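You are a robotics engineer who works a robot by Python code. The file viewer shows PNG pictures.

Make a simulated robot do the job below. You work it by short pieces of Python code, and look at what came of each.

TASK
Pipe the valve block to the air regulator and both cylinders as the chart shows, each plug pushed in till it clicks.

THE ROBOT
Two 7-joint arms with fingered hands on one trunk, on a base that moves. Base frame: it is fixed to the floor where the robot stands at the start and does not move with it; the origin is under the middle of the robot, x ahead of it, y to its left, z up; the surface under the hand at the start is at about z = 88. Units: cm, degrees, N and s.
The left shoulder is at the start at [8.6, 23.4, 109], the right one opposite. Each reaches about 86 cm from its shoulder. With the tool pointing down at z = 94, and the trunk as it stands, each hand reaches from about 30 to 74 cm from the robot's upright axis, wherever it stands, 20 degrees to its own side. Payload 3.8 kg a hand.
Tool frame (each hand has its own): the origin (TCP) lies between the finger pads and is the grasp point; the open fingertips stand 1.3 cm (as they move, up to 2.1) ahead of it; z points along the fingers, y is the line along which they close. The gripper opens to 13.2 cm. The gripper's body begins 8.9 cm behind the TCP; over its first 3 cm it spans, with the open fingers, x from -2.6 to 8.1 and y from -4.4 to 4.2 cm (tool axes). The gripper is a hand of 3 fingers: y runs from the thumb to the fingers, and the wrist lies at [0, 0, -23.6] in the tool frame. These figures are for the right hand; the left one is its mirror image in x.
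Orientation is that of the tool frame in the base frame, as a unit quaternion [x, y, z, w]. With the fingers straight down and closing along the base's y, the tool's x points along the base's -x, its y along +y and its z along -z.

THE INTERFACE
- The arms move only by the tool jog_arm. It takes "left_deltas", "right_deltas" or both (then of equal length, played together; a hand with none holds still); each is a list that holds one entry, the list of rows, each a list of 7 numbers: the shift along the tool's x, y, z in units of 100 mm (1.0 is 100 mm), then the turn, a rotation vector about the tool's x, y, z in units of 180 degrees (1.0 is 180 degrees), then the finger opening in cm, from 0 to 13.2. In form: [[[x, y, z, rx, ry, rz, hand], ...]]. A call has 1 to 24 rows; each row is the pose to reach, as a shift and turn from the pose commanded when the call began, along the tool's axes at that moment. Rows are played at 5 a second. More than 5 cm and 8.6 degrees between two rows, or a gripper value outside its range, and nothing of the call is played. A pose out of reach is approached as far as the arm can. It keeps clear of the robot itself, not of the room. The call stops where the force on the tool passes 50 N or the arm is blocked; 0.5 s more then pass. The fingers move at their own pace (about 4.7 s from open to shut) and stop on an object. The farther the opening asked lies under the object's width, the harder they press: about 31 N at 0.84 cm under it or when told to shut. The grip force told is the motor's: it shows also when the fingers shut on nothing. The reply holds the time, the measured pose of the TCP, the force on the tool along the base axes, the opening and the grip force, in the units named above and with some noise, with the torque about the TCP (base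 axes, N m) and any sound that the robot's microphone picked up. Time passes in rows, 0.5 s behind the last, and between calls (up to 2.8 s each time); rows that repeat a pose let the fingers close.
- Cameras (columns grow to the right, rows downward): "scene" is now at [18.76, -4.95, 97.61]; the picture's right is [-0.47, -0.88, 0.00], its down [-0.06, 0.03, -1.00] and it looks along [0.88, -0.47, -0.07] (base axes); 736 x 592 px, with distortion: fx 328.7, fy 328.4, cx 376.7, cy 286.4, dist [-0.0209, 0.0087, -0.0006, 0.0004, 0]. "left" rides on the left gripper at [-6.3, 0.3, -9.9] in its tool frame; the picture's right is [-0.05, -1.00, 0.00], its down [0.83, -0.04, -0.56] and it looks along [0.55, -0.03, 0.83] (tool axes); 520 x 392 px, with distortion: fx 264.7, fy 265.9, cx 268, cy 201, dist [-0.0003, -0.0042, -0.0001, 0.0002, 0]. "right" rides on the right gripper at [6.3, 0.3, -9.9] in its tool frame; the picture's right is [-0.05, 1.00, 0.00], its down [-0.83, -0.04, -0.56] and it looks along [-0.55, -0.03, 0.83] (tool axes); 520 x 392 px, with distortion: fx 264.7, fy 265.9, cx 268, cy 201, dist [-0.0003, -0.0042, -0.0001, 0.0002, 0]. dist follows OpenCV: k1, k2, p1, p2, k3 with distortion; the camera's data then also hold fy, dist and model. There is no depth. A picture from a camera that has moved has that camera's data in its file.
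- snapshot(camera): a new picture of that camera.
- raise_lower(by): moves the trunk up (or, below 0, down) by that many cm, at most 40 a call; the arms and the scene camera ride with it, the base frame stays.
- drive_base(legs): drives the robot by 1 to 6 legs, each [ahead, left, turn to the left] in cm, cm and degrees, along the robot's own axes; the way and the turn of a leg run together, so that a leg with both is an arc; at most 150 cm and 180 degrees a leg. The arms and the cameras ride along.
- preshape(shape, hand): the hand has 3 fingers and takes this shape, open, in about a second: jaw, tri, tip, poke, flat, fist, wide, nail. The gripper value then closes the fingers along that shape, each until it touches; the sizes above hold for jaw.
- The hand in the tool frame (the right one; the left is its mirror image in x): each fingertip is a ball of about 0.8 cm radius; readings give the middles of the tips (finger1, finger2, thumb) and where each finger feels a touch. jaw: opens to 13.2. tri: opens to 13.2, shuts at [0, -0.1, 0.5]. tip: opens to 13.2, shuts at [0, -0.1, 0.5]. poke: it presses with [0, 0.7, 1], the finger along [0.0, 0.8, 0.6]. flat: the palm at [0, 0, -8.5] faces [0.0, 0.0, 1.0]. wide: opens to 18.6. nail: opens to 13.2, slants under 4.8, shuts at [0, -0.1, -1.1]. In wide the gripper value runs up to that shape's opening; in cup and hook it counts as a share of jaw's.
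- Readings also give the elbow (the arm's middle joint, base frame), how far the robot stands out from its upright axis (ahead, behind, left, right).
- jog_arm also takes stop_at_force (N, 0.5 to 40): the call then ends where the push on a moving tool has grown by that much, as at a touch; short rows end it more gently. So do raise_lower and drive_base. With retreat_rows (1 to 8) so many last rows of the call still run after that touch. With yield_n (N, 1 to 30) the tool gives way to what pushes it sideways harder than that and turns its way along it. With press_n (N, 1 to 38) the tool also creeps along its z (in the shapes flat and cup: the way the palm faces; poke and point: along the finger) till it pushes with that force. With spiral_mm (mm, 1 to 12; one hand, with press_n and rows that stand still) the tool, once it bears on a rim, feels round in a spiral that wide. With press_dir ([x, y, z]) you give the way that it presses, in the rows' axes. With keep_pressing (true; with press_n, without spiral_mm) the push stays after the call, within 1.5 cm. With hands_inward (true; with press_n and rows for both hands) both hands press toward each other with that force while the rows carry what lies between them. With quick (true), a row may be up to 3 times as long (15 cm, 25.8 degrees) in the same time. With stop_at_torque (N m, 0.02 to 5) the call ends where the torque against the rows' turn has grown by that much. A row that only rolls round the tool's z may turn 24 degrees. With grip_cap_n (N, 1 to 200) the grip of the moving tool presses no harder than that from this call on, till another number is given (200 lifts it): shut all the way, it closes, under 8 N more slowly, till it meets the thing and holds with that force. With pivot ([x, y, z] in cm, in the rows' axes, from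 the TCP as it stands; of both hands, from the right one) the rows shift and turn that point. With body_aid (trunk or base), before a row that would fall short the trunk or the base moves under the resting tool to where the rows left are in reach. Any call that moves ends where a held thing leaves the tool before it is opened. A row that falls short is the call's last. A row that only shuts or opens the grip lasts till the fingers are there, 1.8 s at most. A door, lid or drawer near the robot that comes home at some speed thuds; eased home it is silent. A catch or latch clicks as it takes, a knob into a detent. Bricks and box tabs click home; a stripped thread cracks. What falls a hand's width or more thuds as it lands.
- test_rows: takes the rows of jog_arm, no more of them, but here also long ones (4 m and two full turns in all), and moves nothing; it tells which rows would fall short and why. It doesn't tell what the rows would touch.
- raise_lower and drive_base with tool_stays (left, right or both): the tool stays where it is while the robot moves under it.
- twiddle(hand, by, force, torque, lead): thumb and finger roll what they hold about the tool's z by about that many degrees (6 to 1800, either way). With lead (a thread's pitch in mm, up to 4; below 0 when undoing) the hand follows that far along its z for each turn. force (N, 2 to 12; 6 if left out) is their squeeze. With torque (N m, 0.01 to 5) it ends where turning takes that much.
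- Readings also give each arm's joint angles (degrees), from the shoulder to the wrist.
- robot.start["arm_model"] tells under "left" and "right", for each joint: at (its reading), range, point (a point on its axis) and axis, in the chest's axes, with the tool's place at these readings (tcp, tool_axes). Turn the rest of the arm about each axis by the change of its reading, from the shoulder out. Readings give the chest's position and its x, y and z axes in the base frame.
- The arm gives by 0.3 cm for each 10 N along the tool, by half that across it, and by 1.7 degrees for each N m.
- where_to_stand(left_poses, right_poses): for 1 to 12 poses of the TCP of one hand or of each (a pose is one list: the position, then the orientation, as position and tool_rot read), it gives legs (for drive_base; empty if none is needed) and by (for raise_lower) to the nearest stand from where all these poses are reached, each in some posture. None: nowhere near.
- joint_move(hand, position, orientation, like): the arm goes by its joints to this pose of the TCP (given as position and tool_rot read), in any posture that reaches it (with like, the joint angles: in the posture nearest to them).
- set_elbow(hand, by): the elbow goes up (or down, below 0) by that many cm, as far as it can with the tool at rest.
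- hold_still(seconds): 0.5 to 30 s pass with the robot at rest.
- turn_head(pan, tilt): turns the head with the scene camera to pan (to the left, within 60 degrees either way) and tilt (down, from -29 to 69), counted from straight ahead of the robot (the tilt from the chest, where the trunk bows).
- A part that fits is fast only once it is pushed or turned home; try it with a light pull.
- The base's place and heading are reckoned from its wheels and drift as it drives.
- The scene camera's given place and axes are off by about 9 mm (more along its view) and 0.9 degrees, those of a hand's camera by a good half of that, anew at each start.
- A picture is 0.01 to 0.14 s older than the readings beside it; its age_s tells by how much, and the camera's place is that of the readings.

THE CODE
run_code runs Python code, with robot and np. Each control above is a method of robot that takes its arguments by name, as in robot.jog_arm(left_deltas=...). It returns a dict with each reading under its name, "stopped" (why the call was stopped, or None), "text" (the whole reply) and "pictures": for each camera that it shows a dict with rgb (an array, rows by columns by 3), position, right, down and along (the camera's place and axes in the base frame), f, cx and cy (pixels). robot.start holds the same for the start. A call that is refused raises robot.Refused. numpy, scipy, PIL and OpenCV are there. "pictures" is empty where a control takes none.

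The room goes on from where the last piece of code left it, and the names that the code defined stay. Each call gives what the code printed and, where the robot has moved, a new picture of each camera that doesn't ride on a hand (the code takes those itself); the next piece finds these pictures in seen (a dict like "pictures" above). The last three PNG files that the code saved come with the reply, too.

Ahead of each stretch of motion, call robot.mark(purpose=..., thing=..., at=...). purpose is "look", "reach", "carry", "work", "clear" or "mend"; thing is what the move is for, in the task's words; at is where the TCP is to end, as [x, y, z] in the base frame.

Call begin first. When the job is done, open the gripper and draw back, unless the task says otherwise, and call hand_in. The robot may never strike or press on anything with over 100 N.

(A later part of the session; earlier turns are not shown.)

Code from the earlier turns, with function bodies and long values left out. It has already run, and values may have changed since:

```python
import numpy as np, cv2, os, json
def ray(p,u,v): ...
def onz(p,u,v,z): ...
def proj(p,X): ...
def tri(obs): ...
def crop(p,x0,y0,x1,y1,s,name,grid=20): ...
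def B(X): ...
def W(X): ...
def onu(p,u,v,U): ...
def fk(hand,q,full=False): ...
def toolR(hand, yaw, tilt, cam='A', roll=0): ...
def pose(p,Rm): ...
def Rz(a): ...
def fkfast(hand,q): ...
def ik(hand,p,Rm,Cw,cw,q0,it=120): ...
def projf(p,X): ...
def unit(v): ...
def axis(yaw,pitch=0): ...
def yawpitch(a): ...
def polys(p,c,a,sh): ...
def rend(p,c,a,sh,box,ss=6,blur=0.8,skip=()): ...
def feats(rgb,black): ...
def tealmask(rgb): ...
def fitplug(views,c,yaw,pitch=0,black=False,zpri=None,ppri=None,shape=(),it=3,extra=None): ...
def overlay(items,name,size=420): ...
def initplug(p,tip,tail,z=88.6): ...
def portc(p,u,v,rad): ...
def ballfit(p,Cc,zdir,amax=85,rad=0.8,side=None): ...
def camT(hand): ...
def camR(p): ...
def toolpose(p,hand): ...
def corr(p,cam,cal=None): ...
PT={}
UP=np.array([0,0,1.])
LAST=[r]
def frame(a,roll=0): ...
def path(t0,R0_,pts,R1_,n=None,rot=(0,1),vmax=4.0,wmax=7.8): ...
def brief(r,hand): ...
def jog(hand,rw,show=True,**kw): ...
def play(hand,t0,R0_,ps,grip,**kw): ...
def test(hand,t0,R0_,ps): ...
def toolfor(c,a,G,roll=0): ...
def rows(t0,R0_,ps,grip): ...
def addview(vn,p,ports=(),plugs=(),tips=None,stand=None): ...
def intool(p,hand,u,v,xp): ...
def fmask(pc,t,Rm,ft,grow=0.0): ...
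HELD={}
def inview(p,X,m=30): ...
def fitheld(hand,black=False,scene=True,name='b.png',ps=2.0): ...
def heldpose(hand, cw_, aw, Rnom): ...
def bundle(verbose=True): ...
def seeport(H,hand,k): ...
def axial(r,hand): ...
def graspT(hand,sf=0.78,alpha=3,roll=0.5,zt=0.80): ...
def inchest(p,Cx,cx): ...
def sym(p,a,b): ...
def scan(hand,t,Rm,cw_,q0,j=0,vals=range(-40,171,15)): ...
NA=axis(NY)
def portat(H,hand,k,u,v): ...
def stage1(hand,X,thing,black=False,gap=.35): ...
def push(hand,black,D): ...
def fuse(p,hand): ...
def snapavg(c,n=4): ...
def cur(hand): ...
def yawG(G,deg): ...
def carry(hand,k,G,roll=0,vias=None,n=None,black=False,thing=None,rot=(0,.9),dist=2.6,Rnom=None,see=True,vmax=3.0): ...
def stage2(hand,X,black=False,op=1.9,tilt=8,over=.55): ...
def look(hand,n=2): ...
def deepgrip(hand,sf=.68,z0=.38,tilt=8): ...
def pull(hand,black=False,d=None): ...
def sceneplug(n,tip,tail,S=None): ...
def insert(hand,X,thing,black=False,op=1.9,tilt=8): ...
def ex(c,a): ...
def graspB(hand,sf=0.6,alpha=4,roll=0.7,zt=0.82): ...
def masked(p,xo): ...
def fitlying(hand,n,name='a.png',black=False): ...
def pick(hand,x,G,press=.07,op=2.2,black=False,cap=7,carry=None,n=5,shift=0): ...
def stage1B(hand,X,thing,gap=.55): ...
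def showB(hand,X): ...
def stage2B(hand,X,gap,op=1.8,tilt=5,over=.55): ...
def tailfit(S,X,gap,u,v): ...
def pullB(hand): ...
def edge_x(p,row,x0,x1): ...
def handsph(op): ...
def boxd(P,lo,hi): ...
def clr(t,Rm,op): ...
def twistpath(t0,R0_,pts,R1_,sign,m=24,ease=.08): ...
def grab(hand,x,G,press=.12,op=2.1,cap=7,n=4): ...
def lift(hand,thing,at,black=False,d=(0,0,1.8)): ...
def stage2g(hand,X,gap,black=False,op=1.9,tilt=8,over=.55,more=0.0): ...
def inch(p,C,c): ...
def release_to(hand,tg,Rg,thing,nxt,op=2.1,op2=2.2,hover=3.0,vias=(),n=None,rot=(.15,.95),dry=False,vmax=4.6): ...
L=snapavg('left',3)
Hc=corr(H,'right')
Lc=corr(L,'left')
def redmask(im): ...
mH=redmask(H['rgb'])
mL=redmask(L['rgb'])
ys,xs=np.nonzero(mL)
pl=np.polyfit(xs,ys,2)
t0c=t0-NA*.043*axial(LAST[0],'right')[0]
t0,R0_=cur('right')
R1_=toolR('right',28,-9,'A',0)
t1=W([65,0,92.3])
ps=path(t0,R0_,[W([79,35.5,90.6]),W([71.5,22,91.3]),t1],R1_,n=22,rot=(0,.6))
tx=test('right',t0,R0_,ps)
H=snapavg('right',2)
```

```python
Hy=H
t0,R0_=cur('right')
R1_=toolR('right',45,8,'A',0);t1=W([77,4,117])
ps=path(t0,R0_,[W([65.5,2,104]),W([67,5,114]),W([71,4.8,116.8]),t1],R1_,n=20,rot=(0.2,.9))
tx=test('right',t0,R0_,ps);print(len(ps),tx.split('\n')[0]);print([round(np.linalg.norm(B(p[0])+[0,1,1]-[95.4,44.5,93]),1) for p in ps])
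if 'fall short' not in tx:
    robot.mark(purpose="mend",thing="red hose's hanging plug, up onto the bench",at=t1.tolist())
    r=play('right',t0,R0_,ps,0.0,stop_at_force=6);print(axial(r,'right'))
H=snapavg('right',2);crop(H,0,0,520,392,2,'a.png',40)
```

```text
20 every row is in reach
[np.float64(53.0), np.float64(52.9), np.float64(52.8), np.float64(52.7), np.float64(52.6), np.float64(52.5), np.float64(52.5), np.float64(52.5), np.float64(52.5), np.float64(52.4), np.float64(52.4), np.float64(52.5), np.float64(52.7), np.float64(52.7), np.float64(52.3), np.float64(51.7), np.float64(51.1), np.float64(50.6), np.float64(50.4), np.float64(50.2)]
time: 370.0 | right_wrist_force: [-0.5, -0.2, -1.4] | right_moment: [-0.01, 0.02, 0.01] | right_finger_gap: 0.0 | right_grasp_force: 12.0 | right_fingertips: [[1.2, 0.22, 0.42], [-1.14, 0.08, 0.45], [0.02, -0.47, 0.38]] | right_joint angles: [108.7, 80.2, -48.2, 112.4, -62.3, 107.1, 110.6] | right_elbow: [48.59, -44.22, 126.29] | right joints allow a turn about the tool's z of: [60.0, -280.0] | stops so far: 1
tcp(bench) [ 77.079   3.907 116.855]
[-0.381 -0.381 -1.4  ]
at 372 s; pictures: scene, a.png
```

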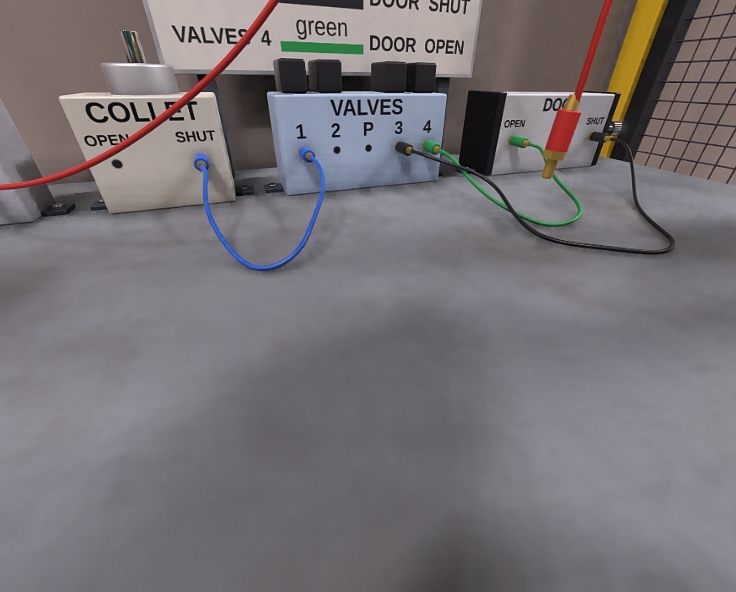

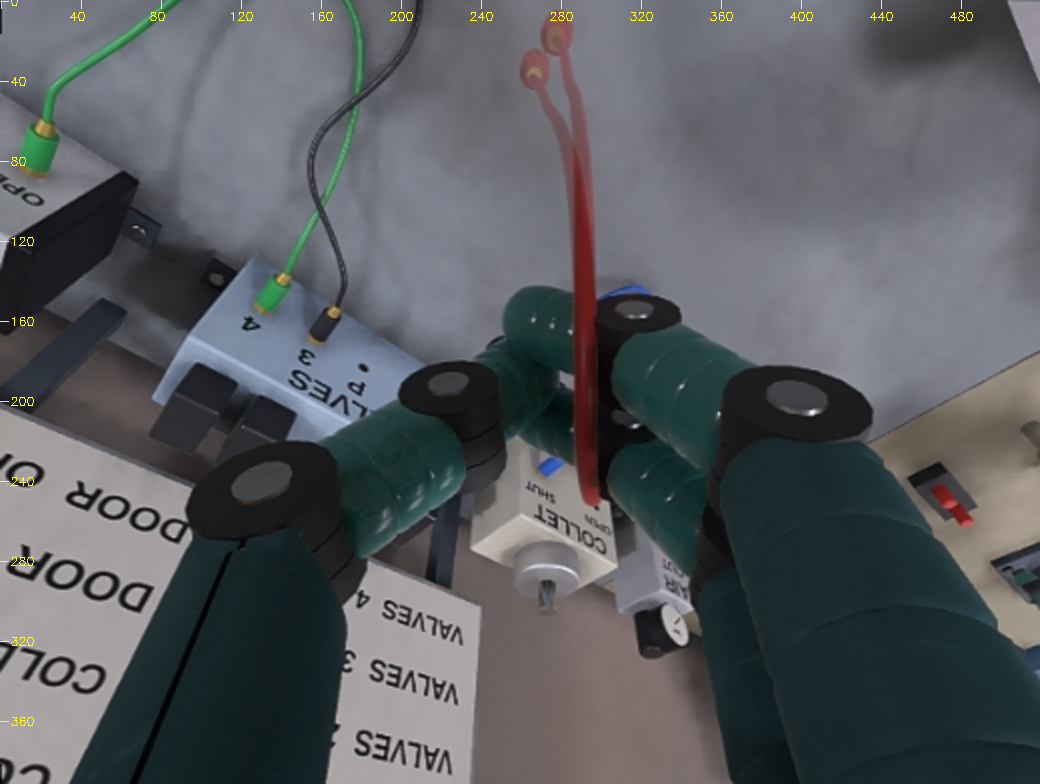

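```python
def blob(p,box,f):
    x0,y0,x1,y1=box;m=f(p['rgb'][y0:y1,x0:x1]).astype(np.uint8);return m
for i in range(6):
    S=snapavg('scene',1);H=snapavg('right',1)
    m=redmask(S['rgb']).astype(np.uint8);m[:,:400]=0;m=cv2.erode(m,np.ones((13,13),np.uint8));ys,xs=np.nonzero(m)
    m2=redmask(H['rgb']).astype(np.uint8);m2[70:]=0;m2=cv2.morphologyEx(m2,cv2.MORPH_CLOSE,np.ones((9,9),np.uint8));m2=cv2.erode(m2,np.ones((9,9),np.uint8));y2,x2=np.nonzero(m2)
    if len(xs) and len(x2):
        o1,d1=ray(corr(S,'scene'),xs.mean(),ys.mean());o2,d2=ray(corr(H,'right'),x2.mean(),y2.mean());s=np.linalg.lstsq(np.c_[d1,-d2],o2-o1,rcond=None)[0];print(B(o1+d1*s[0]),B(o2+d2*s[1]))
crop(S,0,0,736,592,1,'a.png',40);crop(H,0,0,520,392,2,'b.png',40)
```

```text
[74.385  2.088 97.71 ] [74.598  2.253 97.751]
[74.717  2.865 97.812] [73.977  2.253 97.684]
[74.82   2.801 97.812] [74.393  2.448 97.729]
[74.508  2.236 97.76 ] [74.809  2.472 97.822]
[74.305  1.848 97.71 ] [75.04   2.405 97.863]
[74.376  1.977 97.712] [74.89   2.371 97.816]
at 382 s; pictures: a.png, b.png
```

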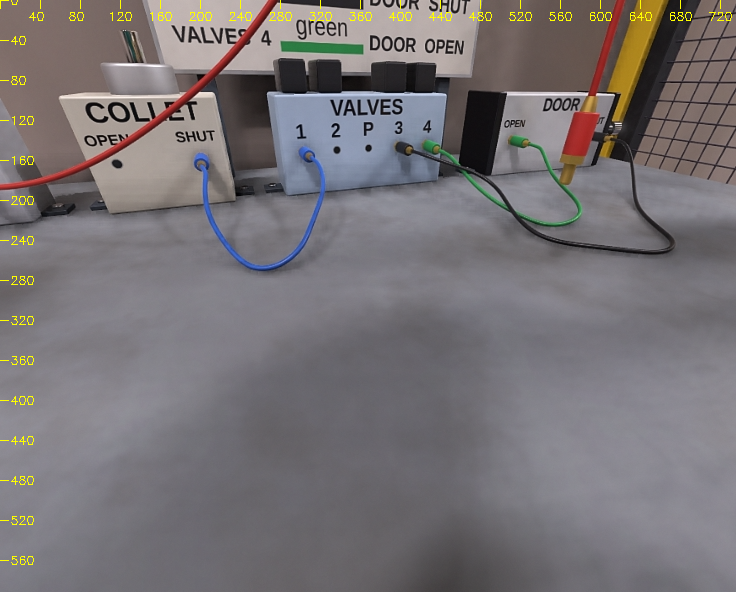

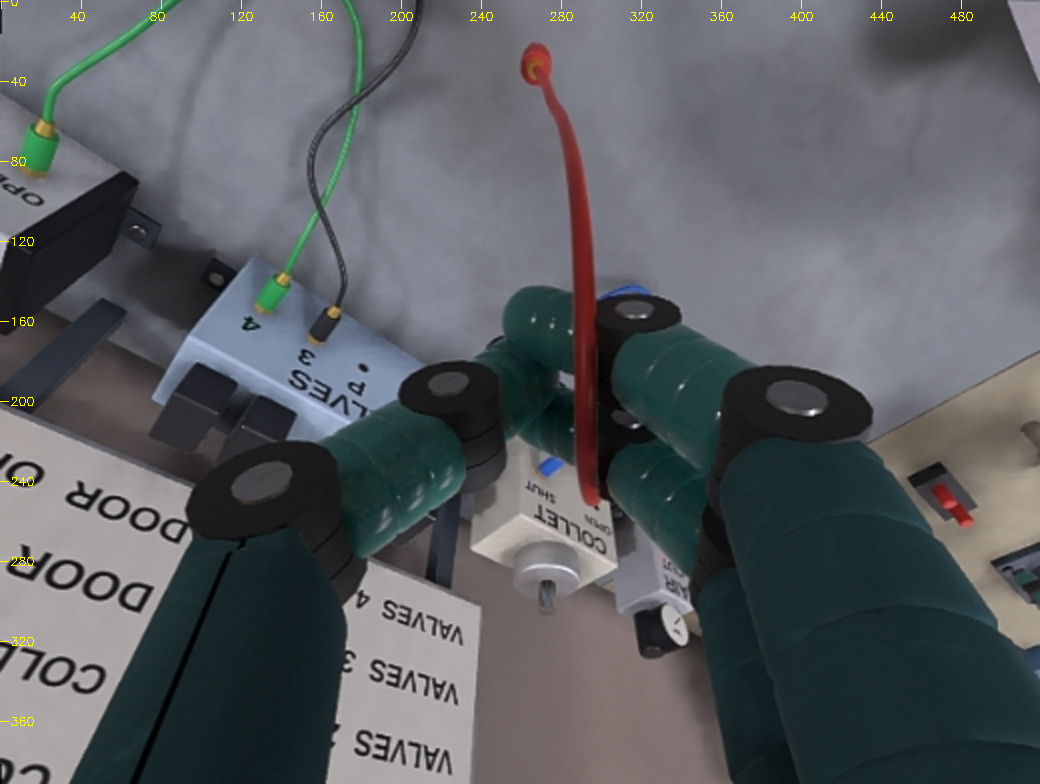

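```python
t0,R0_=cur('right')
Ra=toolR('right',72,4,'A',0);ta=W([86.4,11.6,110.2])
Rb=toolR('right',92,0,'A',6);tb=W([65.5,7.5,98.5])
ps=path(t0,R0_,[W([83,9,114.3]),ta],Ra,n=11)+path(ta,Ra,[W([83,11,109]),W([76,9.7,106]),W([70,8.5,102.5]),tb],Rb,n=13)
tx=test('right',t0,R0_,ps);print(len(ps),tx.split('\n')[0])
if 'fall short' not in tx:
    robot.mark(purpose="mend",thing="red hose's second plug, laid on the bench",at=tb.tolist())
    r=play('right',t0,R0_,ps,0.0);print(axial(r,'right'))
H=snapavg('right',1);crop(H,0,0,520,392,2,'a.png',40)
```

```text
24 every row is in reach
time: 390.0 | right_wrist_force: [0.5, -0.2, -0.2] | right_moment: [-0.01, 0.01, 0.05] | right_finger_gap: 0.0 | right_grasp_force: 11.8 | right_fingertips: [[1.08, -0.08, 0.34], [-1.2, 0.14, 0.46], [-0.1, -0.39, 0.27]] | right_joint angles: [96.3, 77.5, -60.6, 142.6, -69.5, 90.5, 85.6] | right_elbow: [49.8, -45.32, 121.09] | right joints allow a turn about the tool's z of: [90.0, -260.0] | stops so far: 1
tcp(bench) [65.536  7.329 98.51 ]
[ 0.538  0.013 -0.2  ]
at 390 s; pictures: scene, a.png
```

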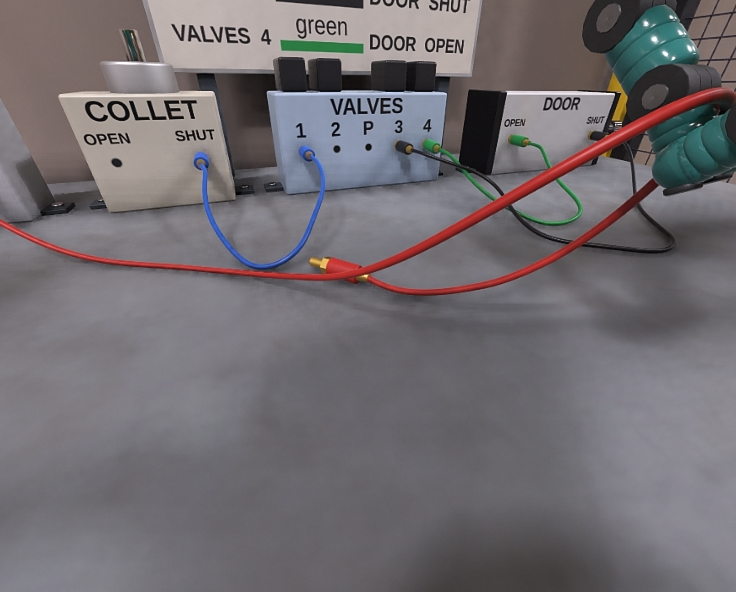

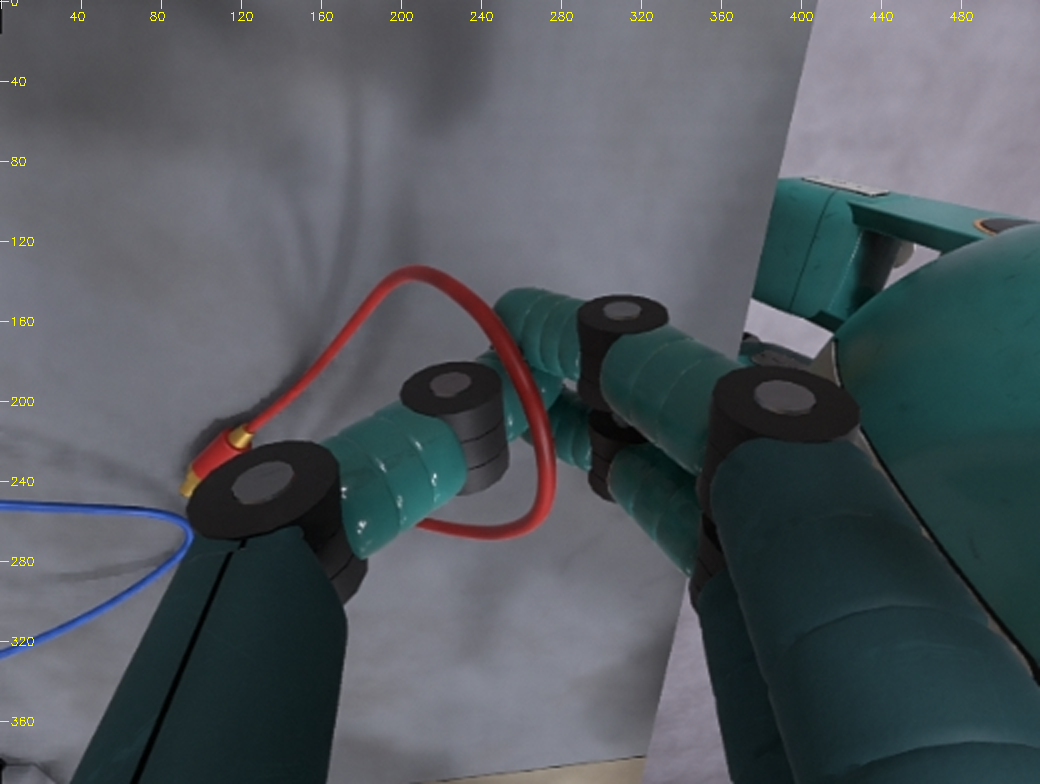

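```python
S=snapavg('scene',2);Sc=corr(S,'scene');H=snapavg('right',2);Hc=corr(H,'right')
def tri2(p,a,q,b):
    o1,d1=ray(p,*a);o2,d2=ray(q,*b);s=np.linalg.lstsq(np.c_[d1,-d2],o2-o1,rcond=None)[0];return B(o1+d1*s[0]),B(o2+d2*s[1])
print('tip',B(onz(Sc,311,260,88.64)),B(onz(Hc,92,247,88.64)))
print('tail',B(onz(Sc,370,279,88.64)),B(onz(Hc,124,214,88.64)))
print('blue',[B(onz(Sc,*uv,88.3)) for uv in [(240,260),(260,267),(285,261)]],B(onz(Hc,94,266,88.3)))
print('red strand',[B(onz(Sc,*uv,88.3)) for uv in [(100,260),(200,269),(300,277),(420,292)]])
crop(S,150,180,550,380,3,'a.png',20)
t0,R0_=cur('right')
for F,yw,ro in [((65,0,92.5),95,10),((65,-1,92),100,12),((66,-1,92),100,8)]:
    print(F,test('right',t0,R0_,path(t0,R0_,[W(F)],toolR('right',yw,0,'A',ro),n=6)).split('\n')[0][:150])
```

```text
tip [80.666 18.017 88.64 ] [80.759 18.095 88.64 ]
tail [76.577 14.849 88.64 ] [76.94  14.702 88.64 ]
blue [array([83.195, 23.005, 88.3  ]), array([81.532, 21.672, 88.3  ]), array([81.834, 19.803, 88.3  ])] [81.681 20.806 88.3  ]
red strand [array([86.904, 32.998, 88.3  ]), array([82.749, 25.797, 88.3  ]), array([79.073, 19.175, 88.3  ]), array([74.4 , 12.14, 88.3 ])]
(65, 0, 92.5) every row is in reach
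(65, -1, 92) every row is in reach
(66, -1, 92) every row is in reach
at 390 s; pictures: scene, a.png
```

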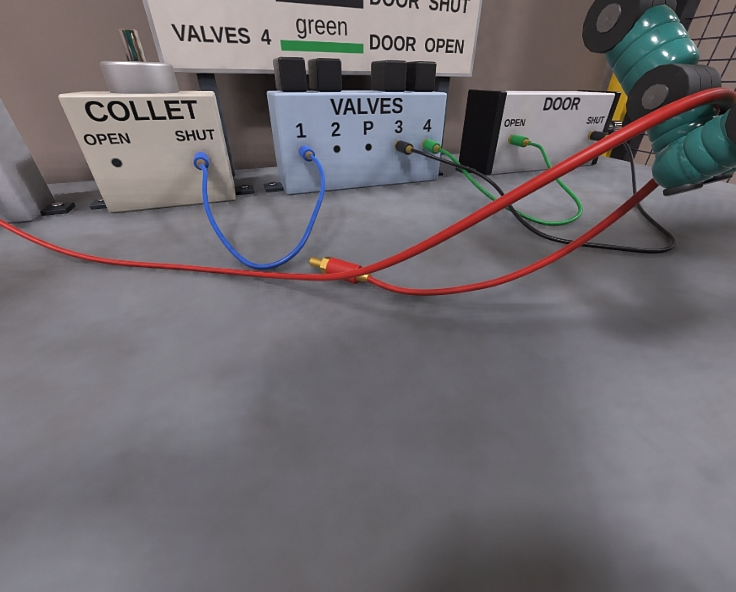

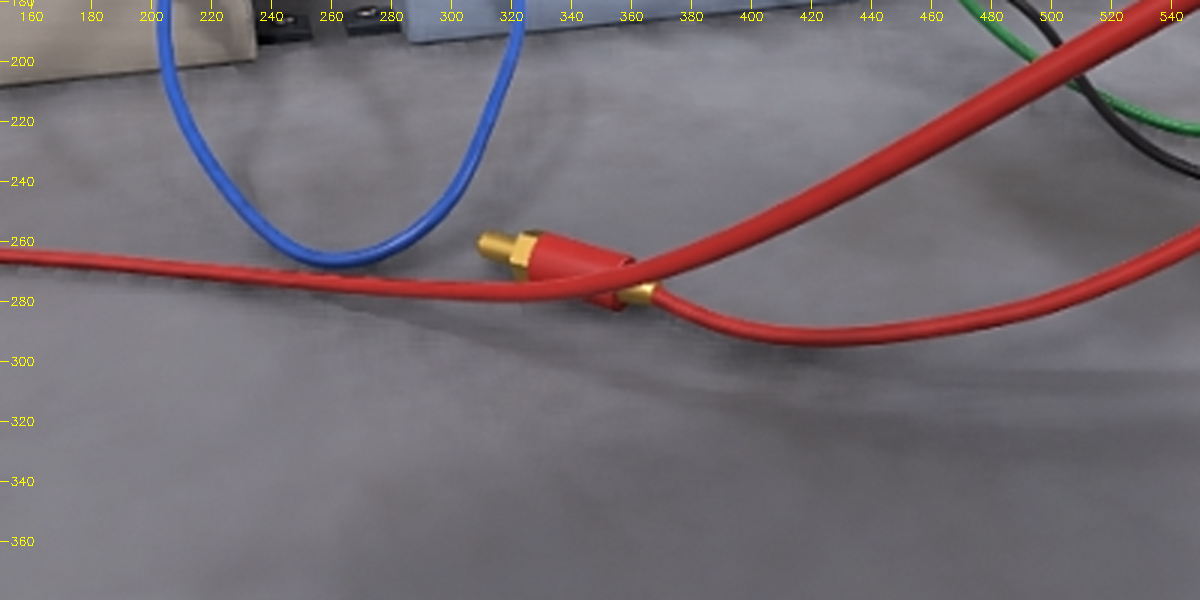

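```python
t0,R0_=cur('right')
R1_=toolR('right',92,0,'A',15);t1=W([63.5,6,92.5])
ps=path(t0,R0_,[t1],R1_,n=6);t2=W([64.3,6.3,95.5]);ps2=path(t1,R1_,[t2],toolR('right',88,0,'A',12),n=4)
tx=test('right',t0,R0_,ps+ps2);print(len(ps),tx.split('\n')[0])
if 'fall short' not in tx:
    robot.mark(purpose="clear",thing="red hose's bend",at=t2.tolist())
    r=play('right',t0,R0_,ps+[ps[-1]]+ps2,[0.0]*len(ps)+[3.5]*(1+len(ps2)));print(axial(r,'right'))
H=snapavg('right',1);crop(H,0,0,520,392,2,'a.png',40)
```

```text
6 every row is in reach
time: 393.6 | right_wrist_force: [-0.7, 0.2, -0.1] | right_moment: [-0.03, 0.02, 0.0] | right_finger_gap: 3.48 | right_grasp_force: 0.2 | right_fingertips: [[1.16, 2.48, 0.52], [-1.2, 2.65, 0.51], [0.0, -2.74, 0.37]] | right_joint angles: [90.1, 78.6, -62.6, 141.5, -70.2, 88.7, 85.2] | right_elbow: [48.72, -46.21, 119.84] | right joints allow a turn about the tool's z of: [90.0, -260.0] | stops so far: 1
tcp(bench) [64.313  6.313 95.578]
[-0.722 -0.092 -0.1  ]
at 394 s; pictures: scene, a.png
```

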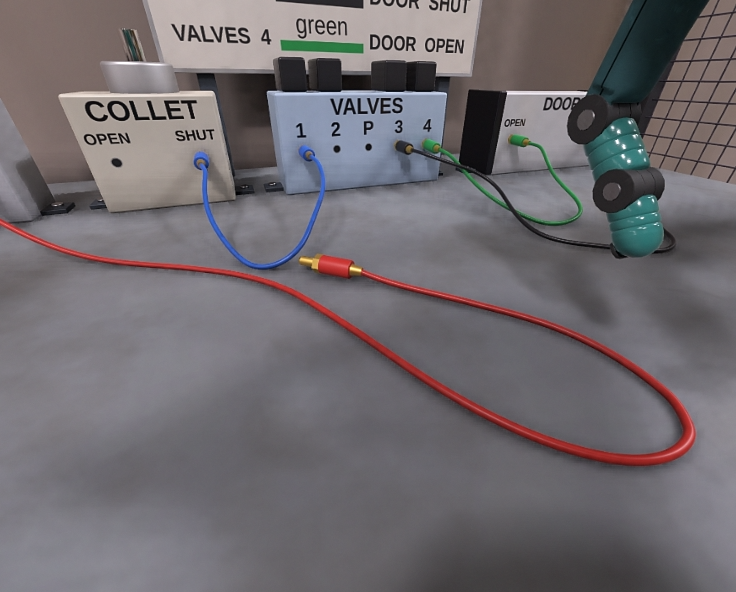

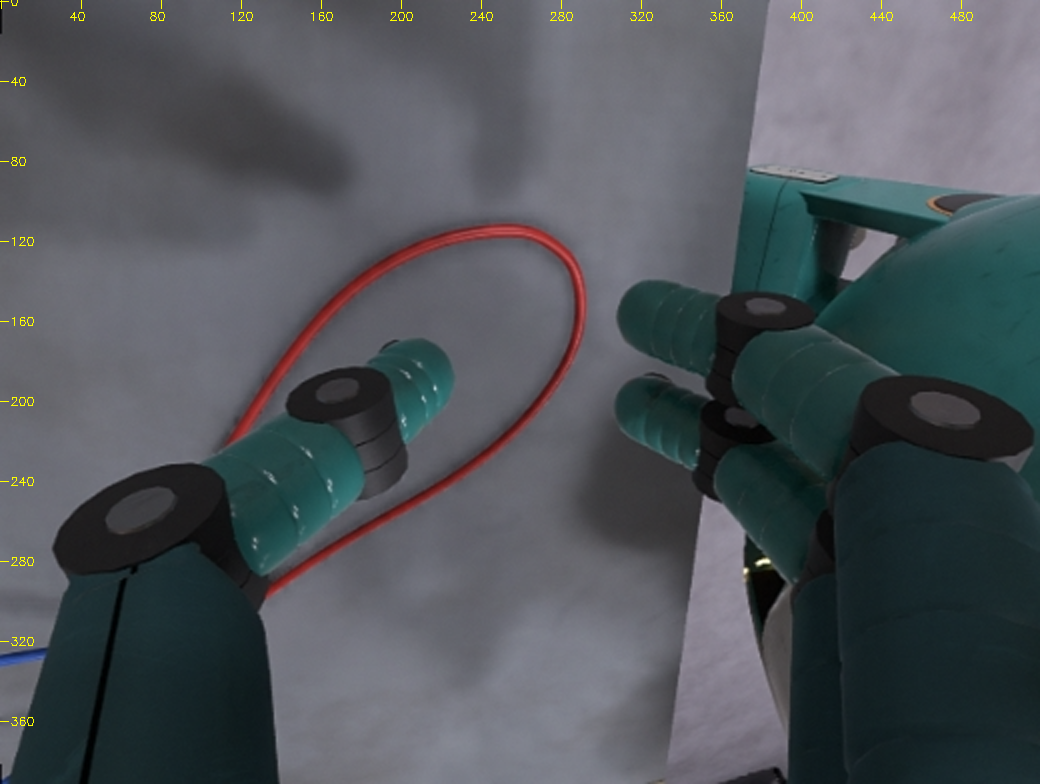

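```python
S=snapavg('scene',2);Sc=corr(S,'scene')
x=sceneplug('r2',(301,261),(363,272),S)
a=B(axis(x[3]));l=np.array([-a[1],a[0],0]);c=B(x[:3])
for nm,uvs,z in [('red',[(240,275),(270,283),(290,292),(310,302),(330,314)],88.25),('blue',[(270,266),(285,261),(298,252)],88.4),('blue',[(298,252),(307,238)],89.3)]:
    for uv in uvs: P=B(onz(Sc,*uv,z))-c;print(nm,round(P@a,1),round(P@l,1))
Gr=graspT('right',.68,4,.7,.82)
tg,Rg=toolfor(x[:3],axis(x[3]),yawG(Gr,4));t0,R0_=cur('right')
ps=path(t0,R0_,[W([73,12,94.5]),tg+UP*2.7],Rg,n=10);tx=test('right',t0,R0_,ps+[(tg,Rg)]);print(tx.split('\n')[0])
if 'fall short' not in tx:
    robot.mark(purpose="reach",thing="red hose's second plug",at=tg.tolist())
    r=play('right',t0,R0_,ps,2.1);x=fitlying('right','r2')
```

```text
r2 [80.151 17.763 88.641] [48.54   0.138]
red 4.5 3.0
red 1.9 3.1
red 0.0 3.6
red -1.8 4.1
red -3.5 4.8
blue 3.1 1.3
blue 2.5 0.2
blue 2.4 -1.4
blue 1.4 0.1
blue 2.0 -2.3
every row is in reach
time: 396.0 | right_wrist_force: [0.6, 0.0, 0.8] | right_moment: [0.06, 0.02, -0.02] | right_finger_gap: 2.09 | right_grasp_force: 0.1 | right_fingertips: [[1.16, 1.75, 0.54], [-1.19, 1.73, 0.44], [-0.06, -1.88, 0.38]] | right_joint angles: [94.0, 56.4, -69.2, 119.1, -91.2, 85.6, 120.4] | right_elbow: [59.77, -41.24, 115.96] | right joints allow a turn about the tool's z of: [50.0, -290.0] | stops so far: 1
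tcp(bench) [78.879 16.423 92.152]
r2 [80.181 17.714 88.64 ] [49.982  0.089] moved [ 0.03  -0.048 -0.001] 1.4
at 396 s; pictures: scene, c.png, a.png, b.png
```

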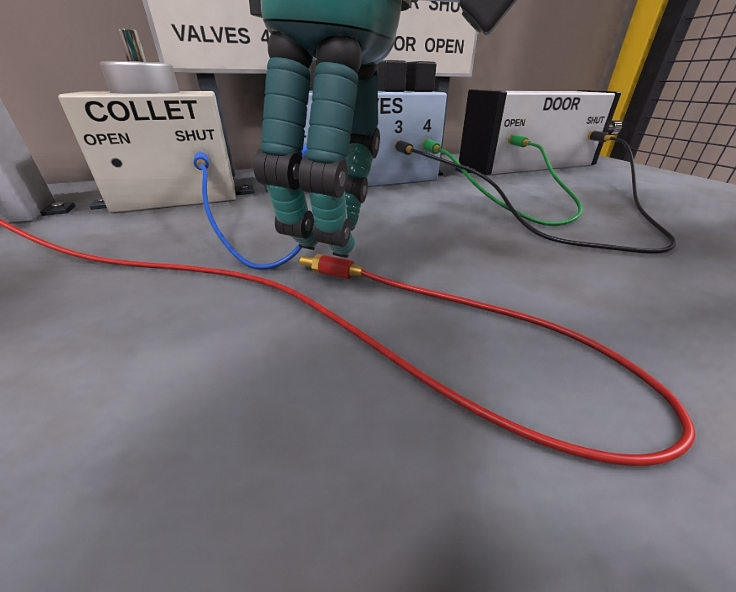

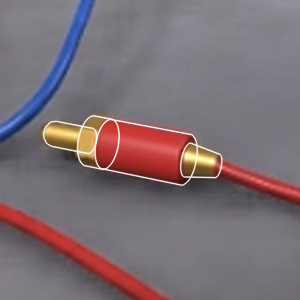

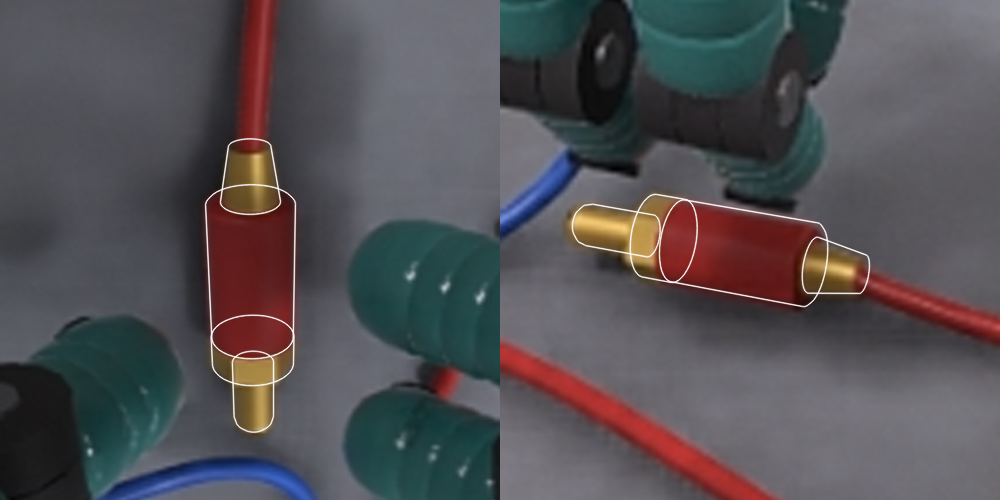

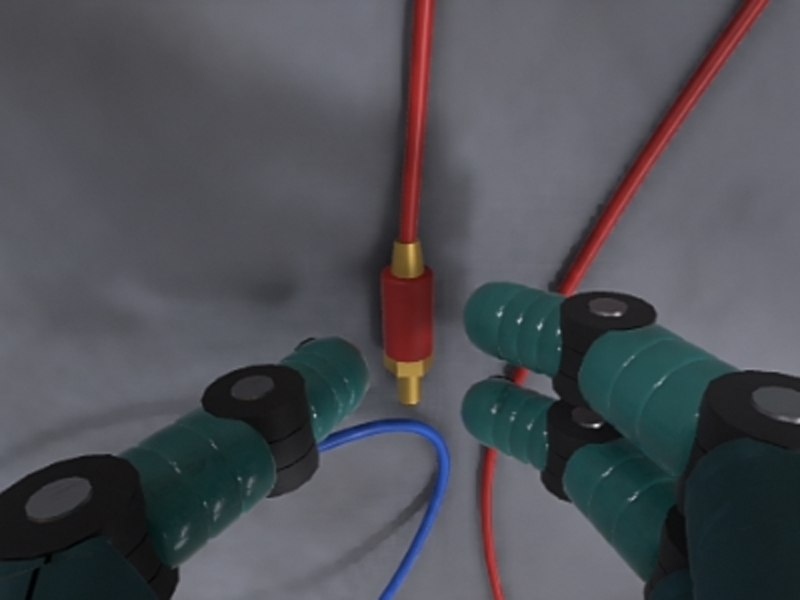

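```python
def grab(hand,x,G,press=.12,op=2.1,cap=7,n=4):
    c=x[:3].copy();c[2]=88.64;tg,Rg=toolfor(c,axis(x[3]),G);t0,R0_=cur(hand);h=t0[2]-tg[2]
    ps=path(t0,R0_,([tg+UP*max(1.4,h*.5)] if h>1.8 else [])+[tg-UP*press],Rg,n=n,rot=(0,.5));print('aim',B(tg-UP*press))
    r=play(hand,t0,R0_,ps+[ps[-1]]*2,[op]*(len(ps)+1)+[0.0],grip_cap_n=cap)
    HELD[hand]=(Rg.T@(c-tg)+[0,0,.03],Rg.T@axis(x[3]))
    ft=np.array(r[hand+'_fingertips']);s=ft[:2,1].mean()-ft[2,1];print('span',s,axial(r,hand))
    return r[hand+'_grasp_force']>3 and 2.2<s<3.0 and r[hand+'_position'][2]<89.6
ti,Ri=toolfor(PT['P'],NA,Gr,-2)
ok=grab('right',x,yawG(Gr,4),press=.15,op=2.1,n=5)
if ok: r=lift('right',"red hose's second plug to VALVES P",ti,False,(0,-.6,1.8))
else: crop(snapavg('right',2),170,70,370,240,4,'a.png')
```

```text
aim [78.927 16.283 89.309]
time: 399.2 | right_wrist_force: [-2.0, 3.6, 8.7] | right_mean force: [-2.84, 2.5, 7.77] | right_moment: [0.08, 0.16, -0.04] | right_finger_gap: 0.72 | right_grasp_force: 6.7 | right_fingertips: [[1.18, 1.14, 0.56], [-1.21, 1.23, 0.42], [-0.04, -1.2, 0.33]] | right_touch: [[1.43, 0.94, 1.32], [-1.07, 0.54, 0.71], [-0.21, -0.52, 0.64]] | right_joint angles: [91.2, 55.5, -70.6, 118.5, -93.9, 83.7, 118.1] | right_elbow: [59.71, -41.25, 114.35] | right joints allow a turn about the tool's z of: [50.0, -290.0] | stops so far: 1
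tcp(bench) [78.711 16.457 89.575]
span 2.385 [-3.595  1.179  7.77 ]
at 399 s; pictures: scene, a.png
```

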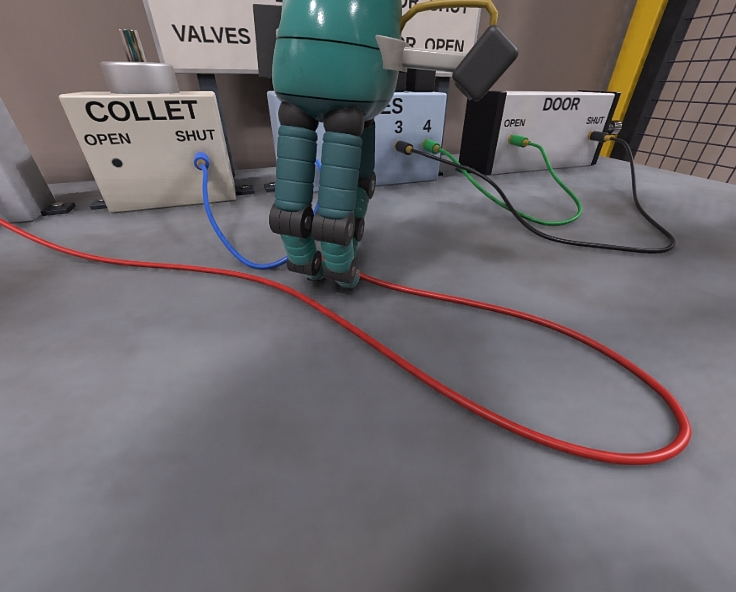

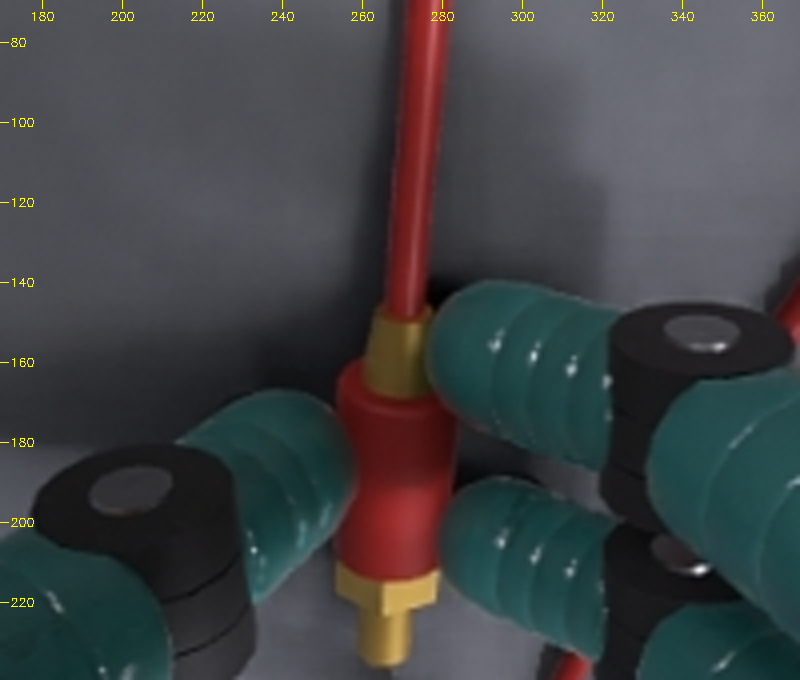

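```python
r=lift('right',"red hose's second plug to VALVES P",ti,False,(-.2,-.5,2.0))
if not r['stopped'] and r['right_grasp_force']>3 and HELD['right'][0][2]<1.15:
    H,X=carry('right','P',Gr,-2,[(81,10.5,93.4),(88,7,93.9)],n=15,thing="red hose's second plug to VALVES P")
```

```text
time: 400.9 | right_wrist_force: [-0.3, 0.0, -1.0] | right_moment: [-0.01, -0.01, 0.0] | right_finger_gap: 0.67 | right_grasp_force: 4.6 | right_fingertips: [[1.21, 1.07, 0.64], [-1.22, 1.07, 0.51], [-0.04, -1.2, 0.33]] | right_touch: [[0.86, 0.64, 0.68], [-1.15, 0.5, 0.78], [-0.06, -0.61, 0.68]] | right_joint angles: [92.8, 57.3, -70.4, 119.5, -92.0, 84.1, 117.9] | right_elbow: [59.32, -41.53, 115.8] | right joints allow a turn about the tool's z of: [50.0, -290.0] | stops so far: 1
tcp(bench) [78.626 15.809 91.127]
held: shoulder [79.888 17.315 90.2  ] yaw,pitch [50.155 -1.907] in tool [-1.887 -0.152  1.066] [-0.992 -0.068  0.105]
15 every row is in reach
time: 404.2 | right_wrist_force: [-0.5, 0.2, -0.2] | right_moment: [-0.02, -0.04, -0.02] | right_finger_gap: 0.67 | right_grasp_force: 4.7 | right_fingertips: [[1.21, 1.07, 0.64], [-1.22, 1.07, 0.51], [-0.04, -1.2, 0.33]] | right_touch: [[0.88, 0.62, 0.73], [-1.11, 0.51, 0.8], [0.01, -0.63, 0.76]] | right_joint angles: [95.4, 56.8, -69.3, 87.9, -93.7, 88.1, 137.4] | right_elbow: [59.88, -41.2, 116.79] | right joints allow a turn about the tool's z of: [30.0, -310.0] | stops so far: 1
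tcp(bench) [94.526  6.761 93.91 ]
aim [94.507  6.596 93.862]
held: shoulder [96.531  6.721 93.029] yaw,pitch [-0.026 -0.389] in tool [-1.896 -0.156  1.086] [-0.991 -0.071  0.111]
port P px 262.2 245.6 r 6.3 seen at [99.085  6.547 92.984] off [-0.016 -0.014 -0.018]
at 404 s; pictures: scene, b.png, a.png
```

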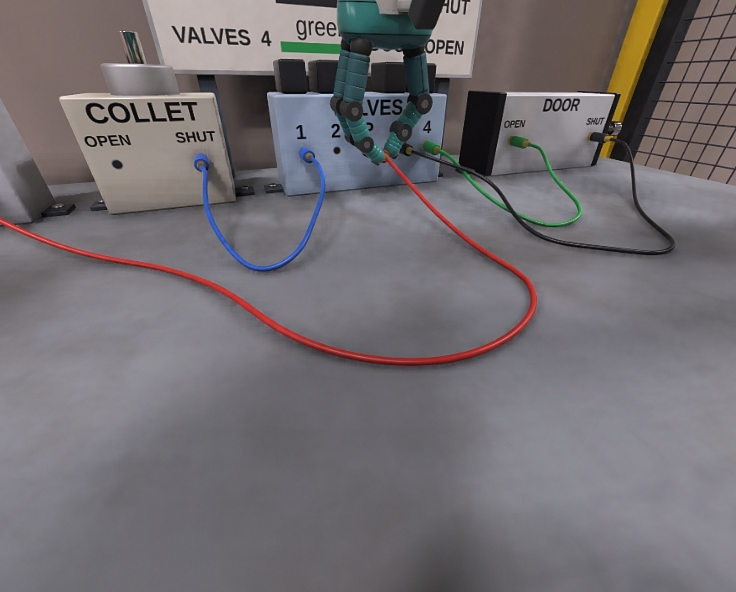

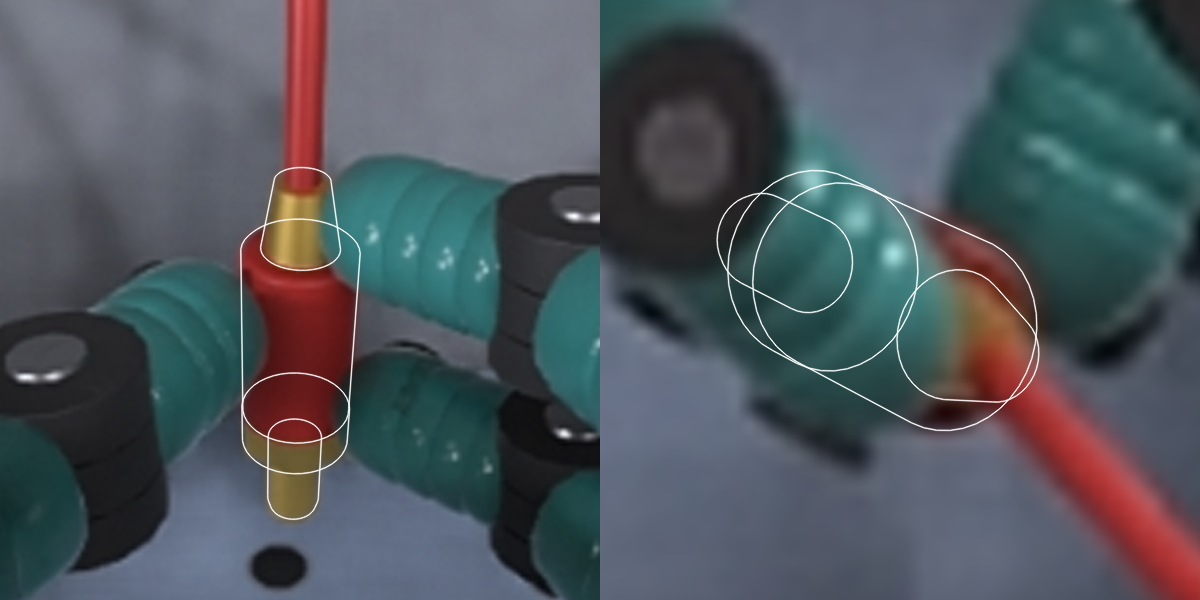

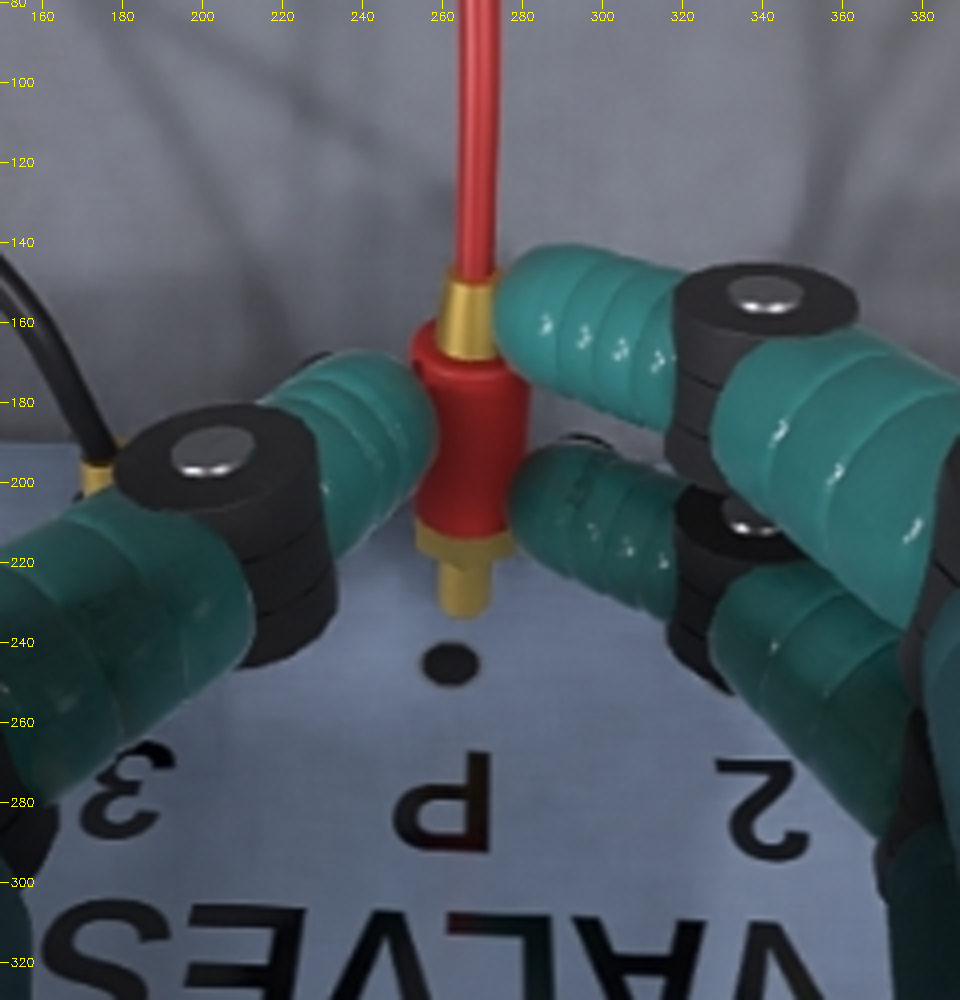

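```python
XP=X+UP*.02
x,H,S=stage1('right',XP,"red hose's second plug into VALVES P",gap=.38)
```

```text
time: 406.3 | right_wrist_force: [-4.1, 1.9, 1.5] | right_moment: [-0.03, 0.06, 0.01] | right_finger_gap: 0.61 | right_grasp_force: 6.7 | right_fingertips: [[1.27, 1.0, 0.6], [-1.22, 1.07, 0.51], [-0.04, -1.2, 0.33]] | right_touch: [[0.82, 0.63, 0.75], [-1.07, 0.48, 0.79], [-0.02, -0.63, 0.66]] | right_joint angles: [95.9, 54.6, -69.4, 82.0, -94.0, 87.7, 133.7] | right_elbow: [60.83, -40.37, 116.95] | right joints allow a turn about the tool's z of: [40.0, -300.0] | stops so far: 1
tcp(bench) [96.505  6.617 93.975]
force [-4.517  0.131  1.5  ]
held: shoulder [98.442  6.582 93.001] yaw,pitch [ 0.015 -2.796] in tool [-1.812 -0.148  1.182] [-0.985 -0.069  0.159]
gap to face 0.6434182337614163
at 406 s; pictures: scene, b.png, a.png
```

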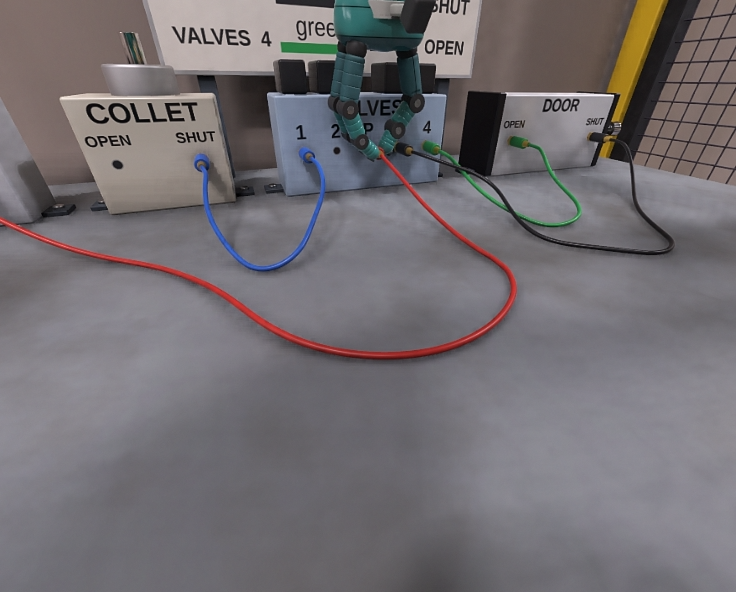

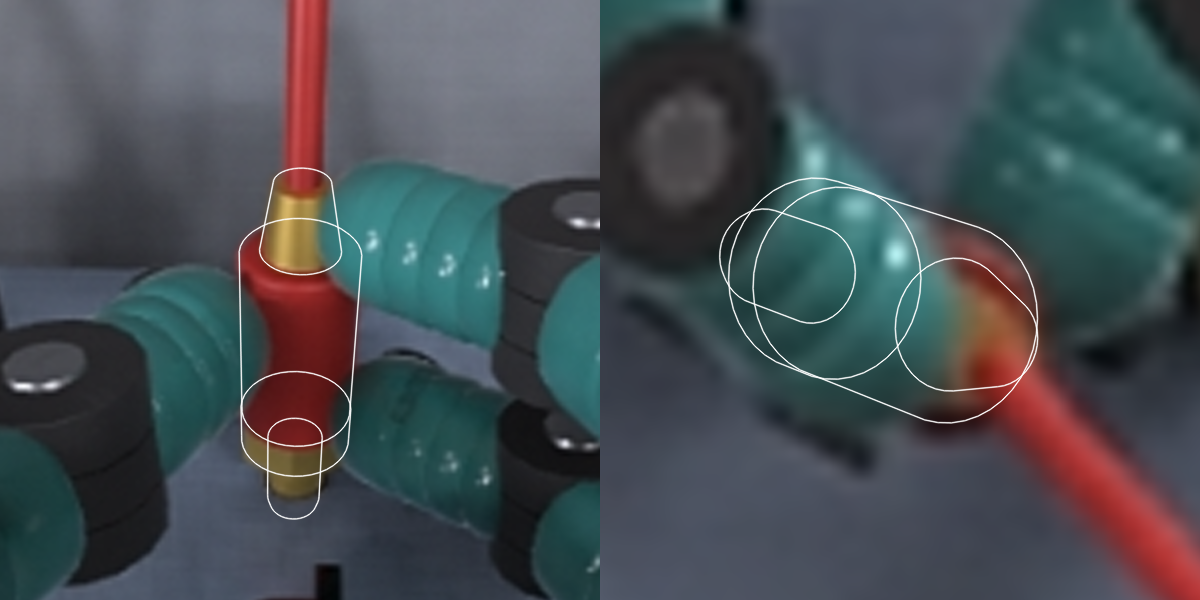

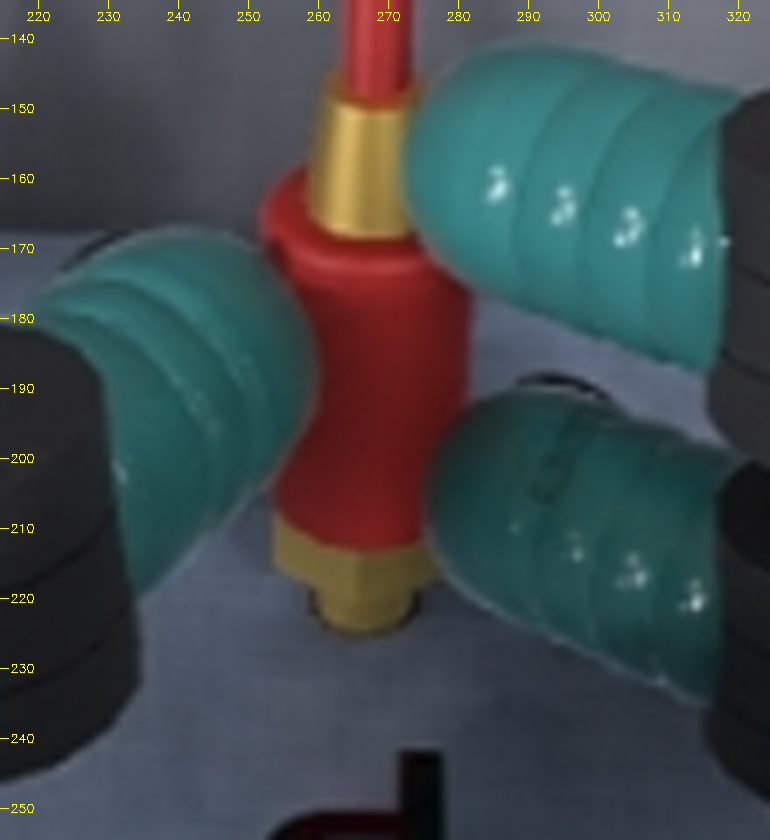

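```python
r=stage2g('right',XP,.70,op=1.9,tilt=9,over=.62)
```

```text
time: 410.1 | right_wrist_force: [-1.0, 2.0, 0.0] | right_moment: [0.03, 0.06, 0.07] | right_finger_gap: 0.84 | right_grasp_force: 25.0 | right_fingertips: [[1.27, 1.06, 0.54], [-1.26, 1.29, 0.44], [0.02, -1.06, 0.27]] | right_touch: [[0.73, 0.73, 0.4], [-1.06, 0.87, 0.39], [-0.09, -0.5, 0.3]] | right_joint angles: [96.4, 56.5, -71.4, 85.9, -95.4, 84.4, 137.7] | right_elbow: [60.28, -40.95, 116.7] | right joints allow a turn about the tool's z of: [30.0, -310.0] | stops so far: 1
tcp(bench) [96.524  6.505 93.321]
held: shoulder [98.63   6.637 92.887] yaw,pitch [-1.115 -2.436] in tool [-2.017  0.048  0.753] [-0.978 -0.064  0.198]
time: 411.6 | right_wrist_force: [-12.8, 7.3, 0.8] | right_mean force: [-12.67, 7.25, 0.35] | right_moment: [0.07, 0.04, 0.11] | right_finger_gap: 0.85 | right_grasp_force: 25.0 | right_fingertips: [[1.27, 1.06, 0.54], [-1.26, 1.29, 0.44], [-0.05, -1.02, 0.31]] | right_touch: [[0.82, 0.85, 0.37], [-1.05, 0.82, 0.37], [-0.08, -0.48, 0.26]] | right_joint angles: [96.6, 55.1, -71.5, 82.8, -95.1, 84.7, 135.7] | right_elbow: [61.05, -40.44, 117.0] | right joints allow a turn about the tool's z of: [30.0, -300.0] | heard: snap | stops so far: 1
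tcp(bench) [97.195  6.466 93.279]
force [-14.502   1.672   0.35 ]
held: shoulder [99.283  6.621 92.873] yaw,pitch [-1.039 -1.458] in tool [-2.011  0.067  0.709] [-0.982 -0.066  0.175]
pull [ 1.938  2.027 -0.16 ] None None
held: shoulder [99.245  6.56  92.845] yaw,pitch [-0.619 -1.909] in tool [-2.066  0.112  0.742] [-0.98  -0.049  0.192]
at 413 s; pictures: scene, a.png, b.png, c.png
```

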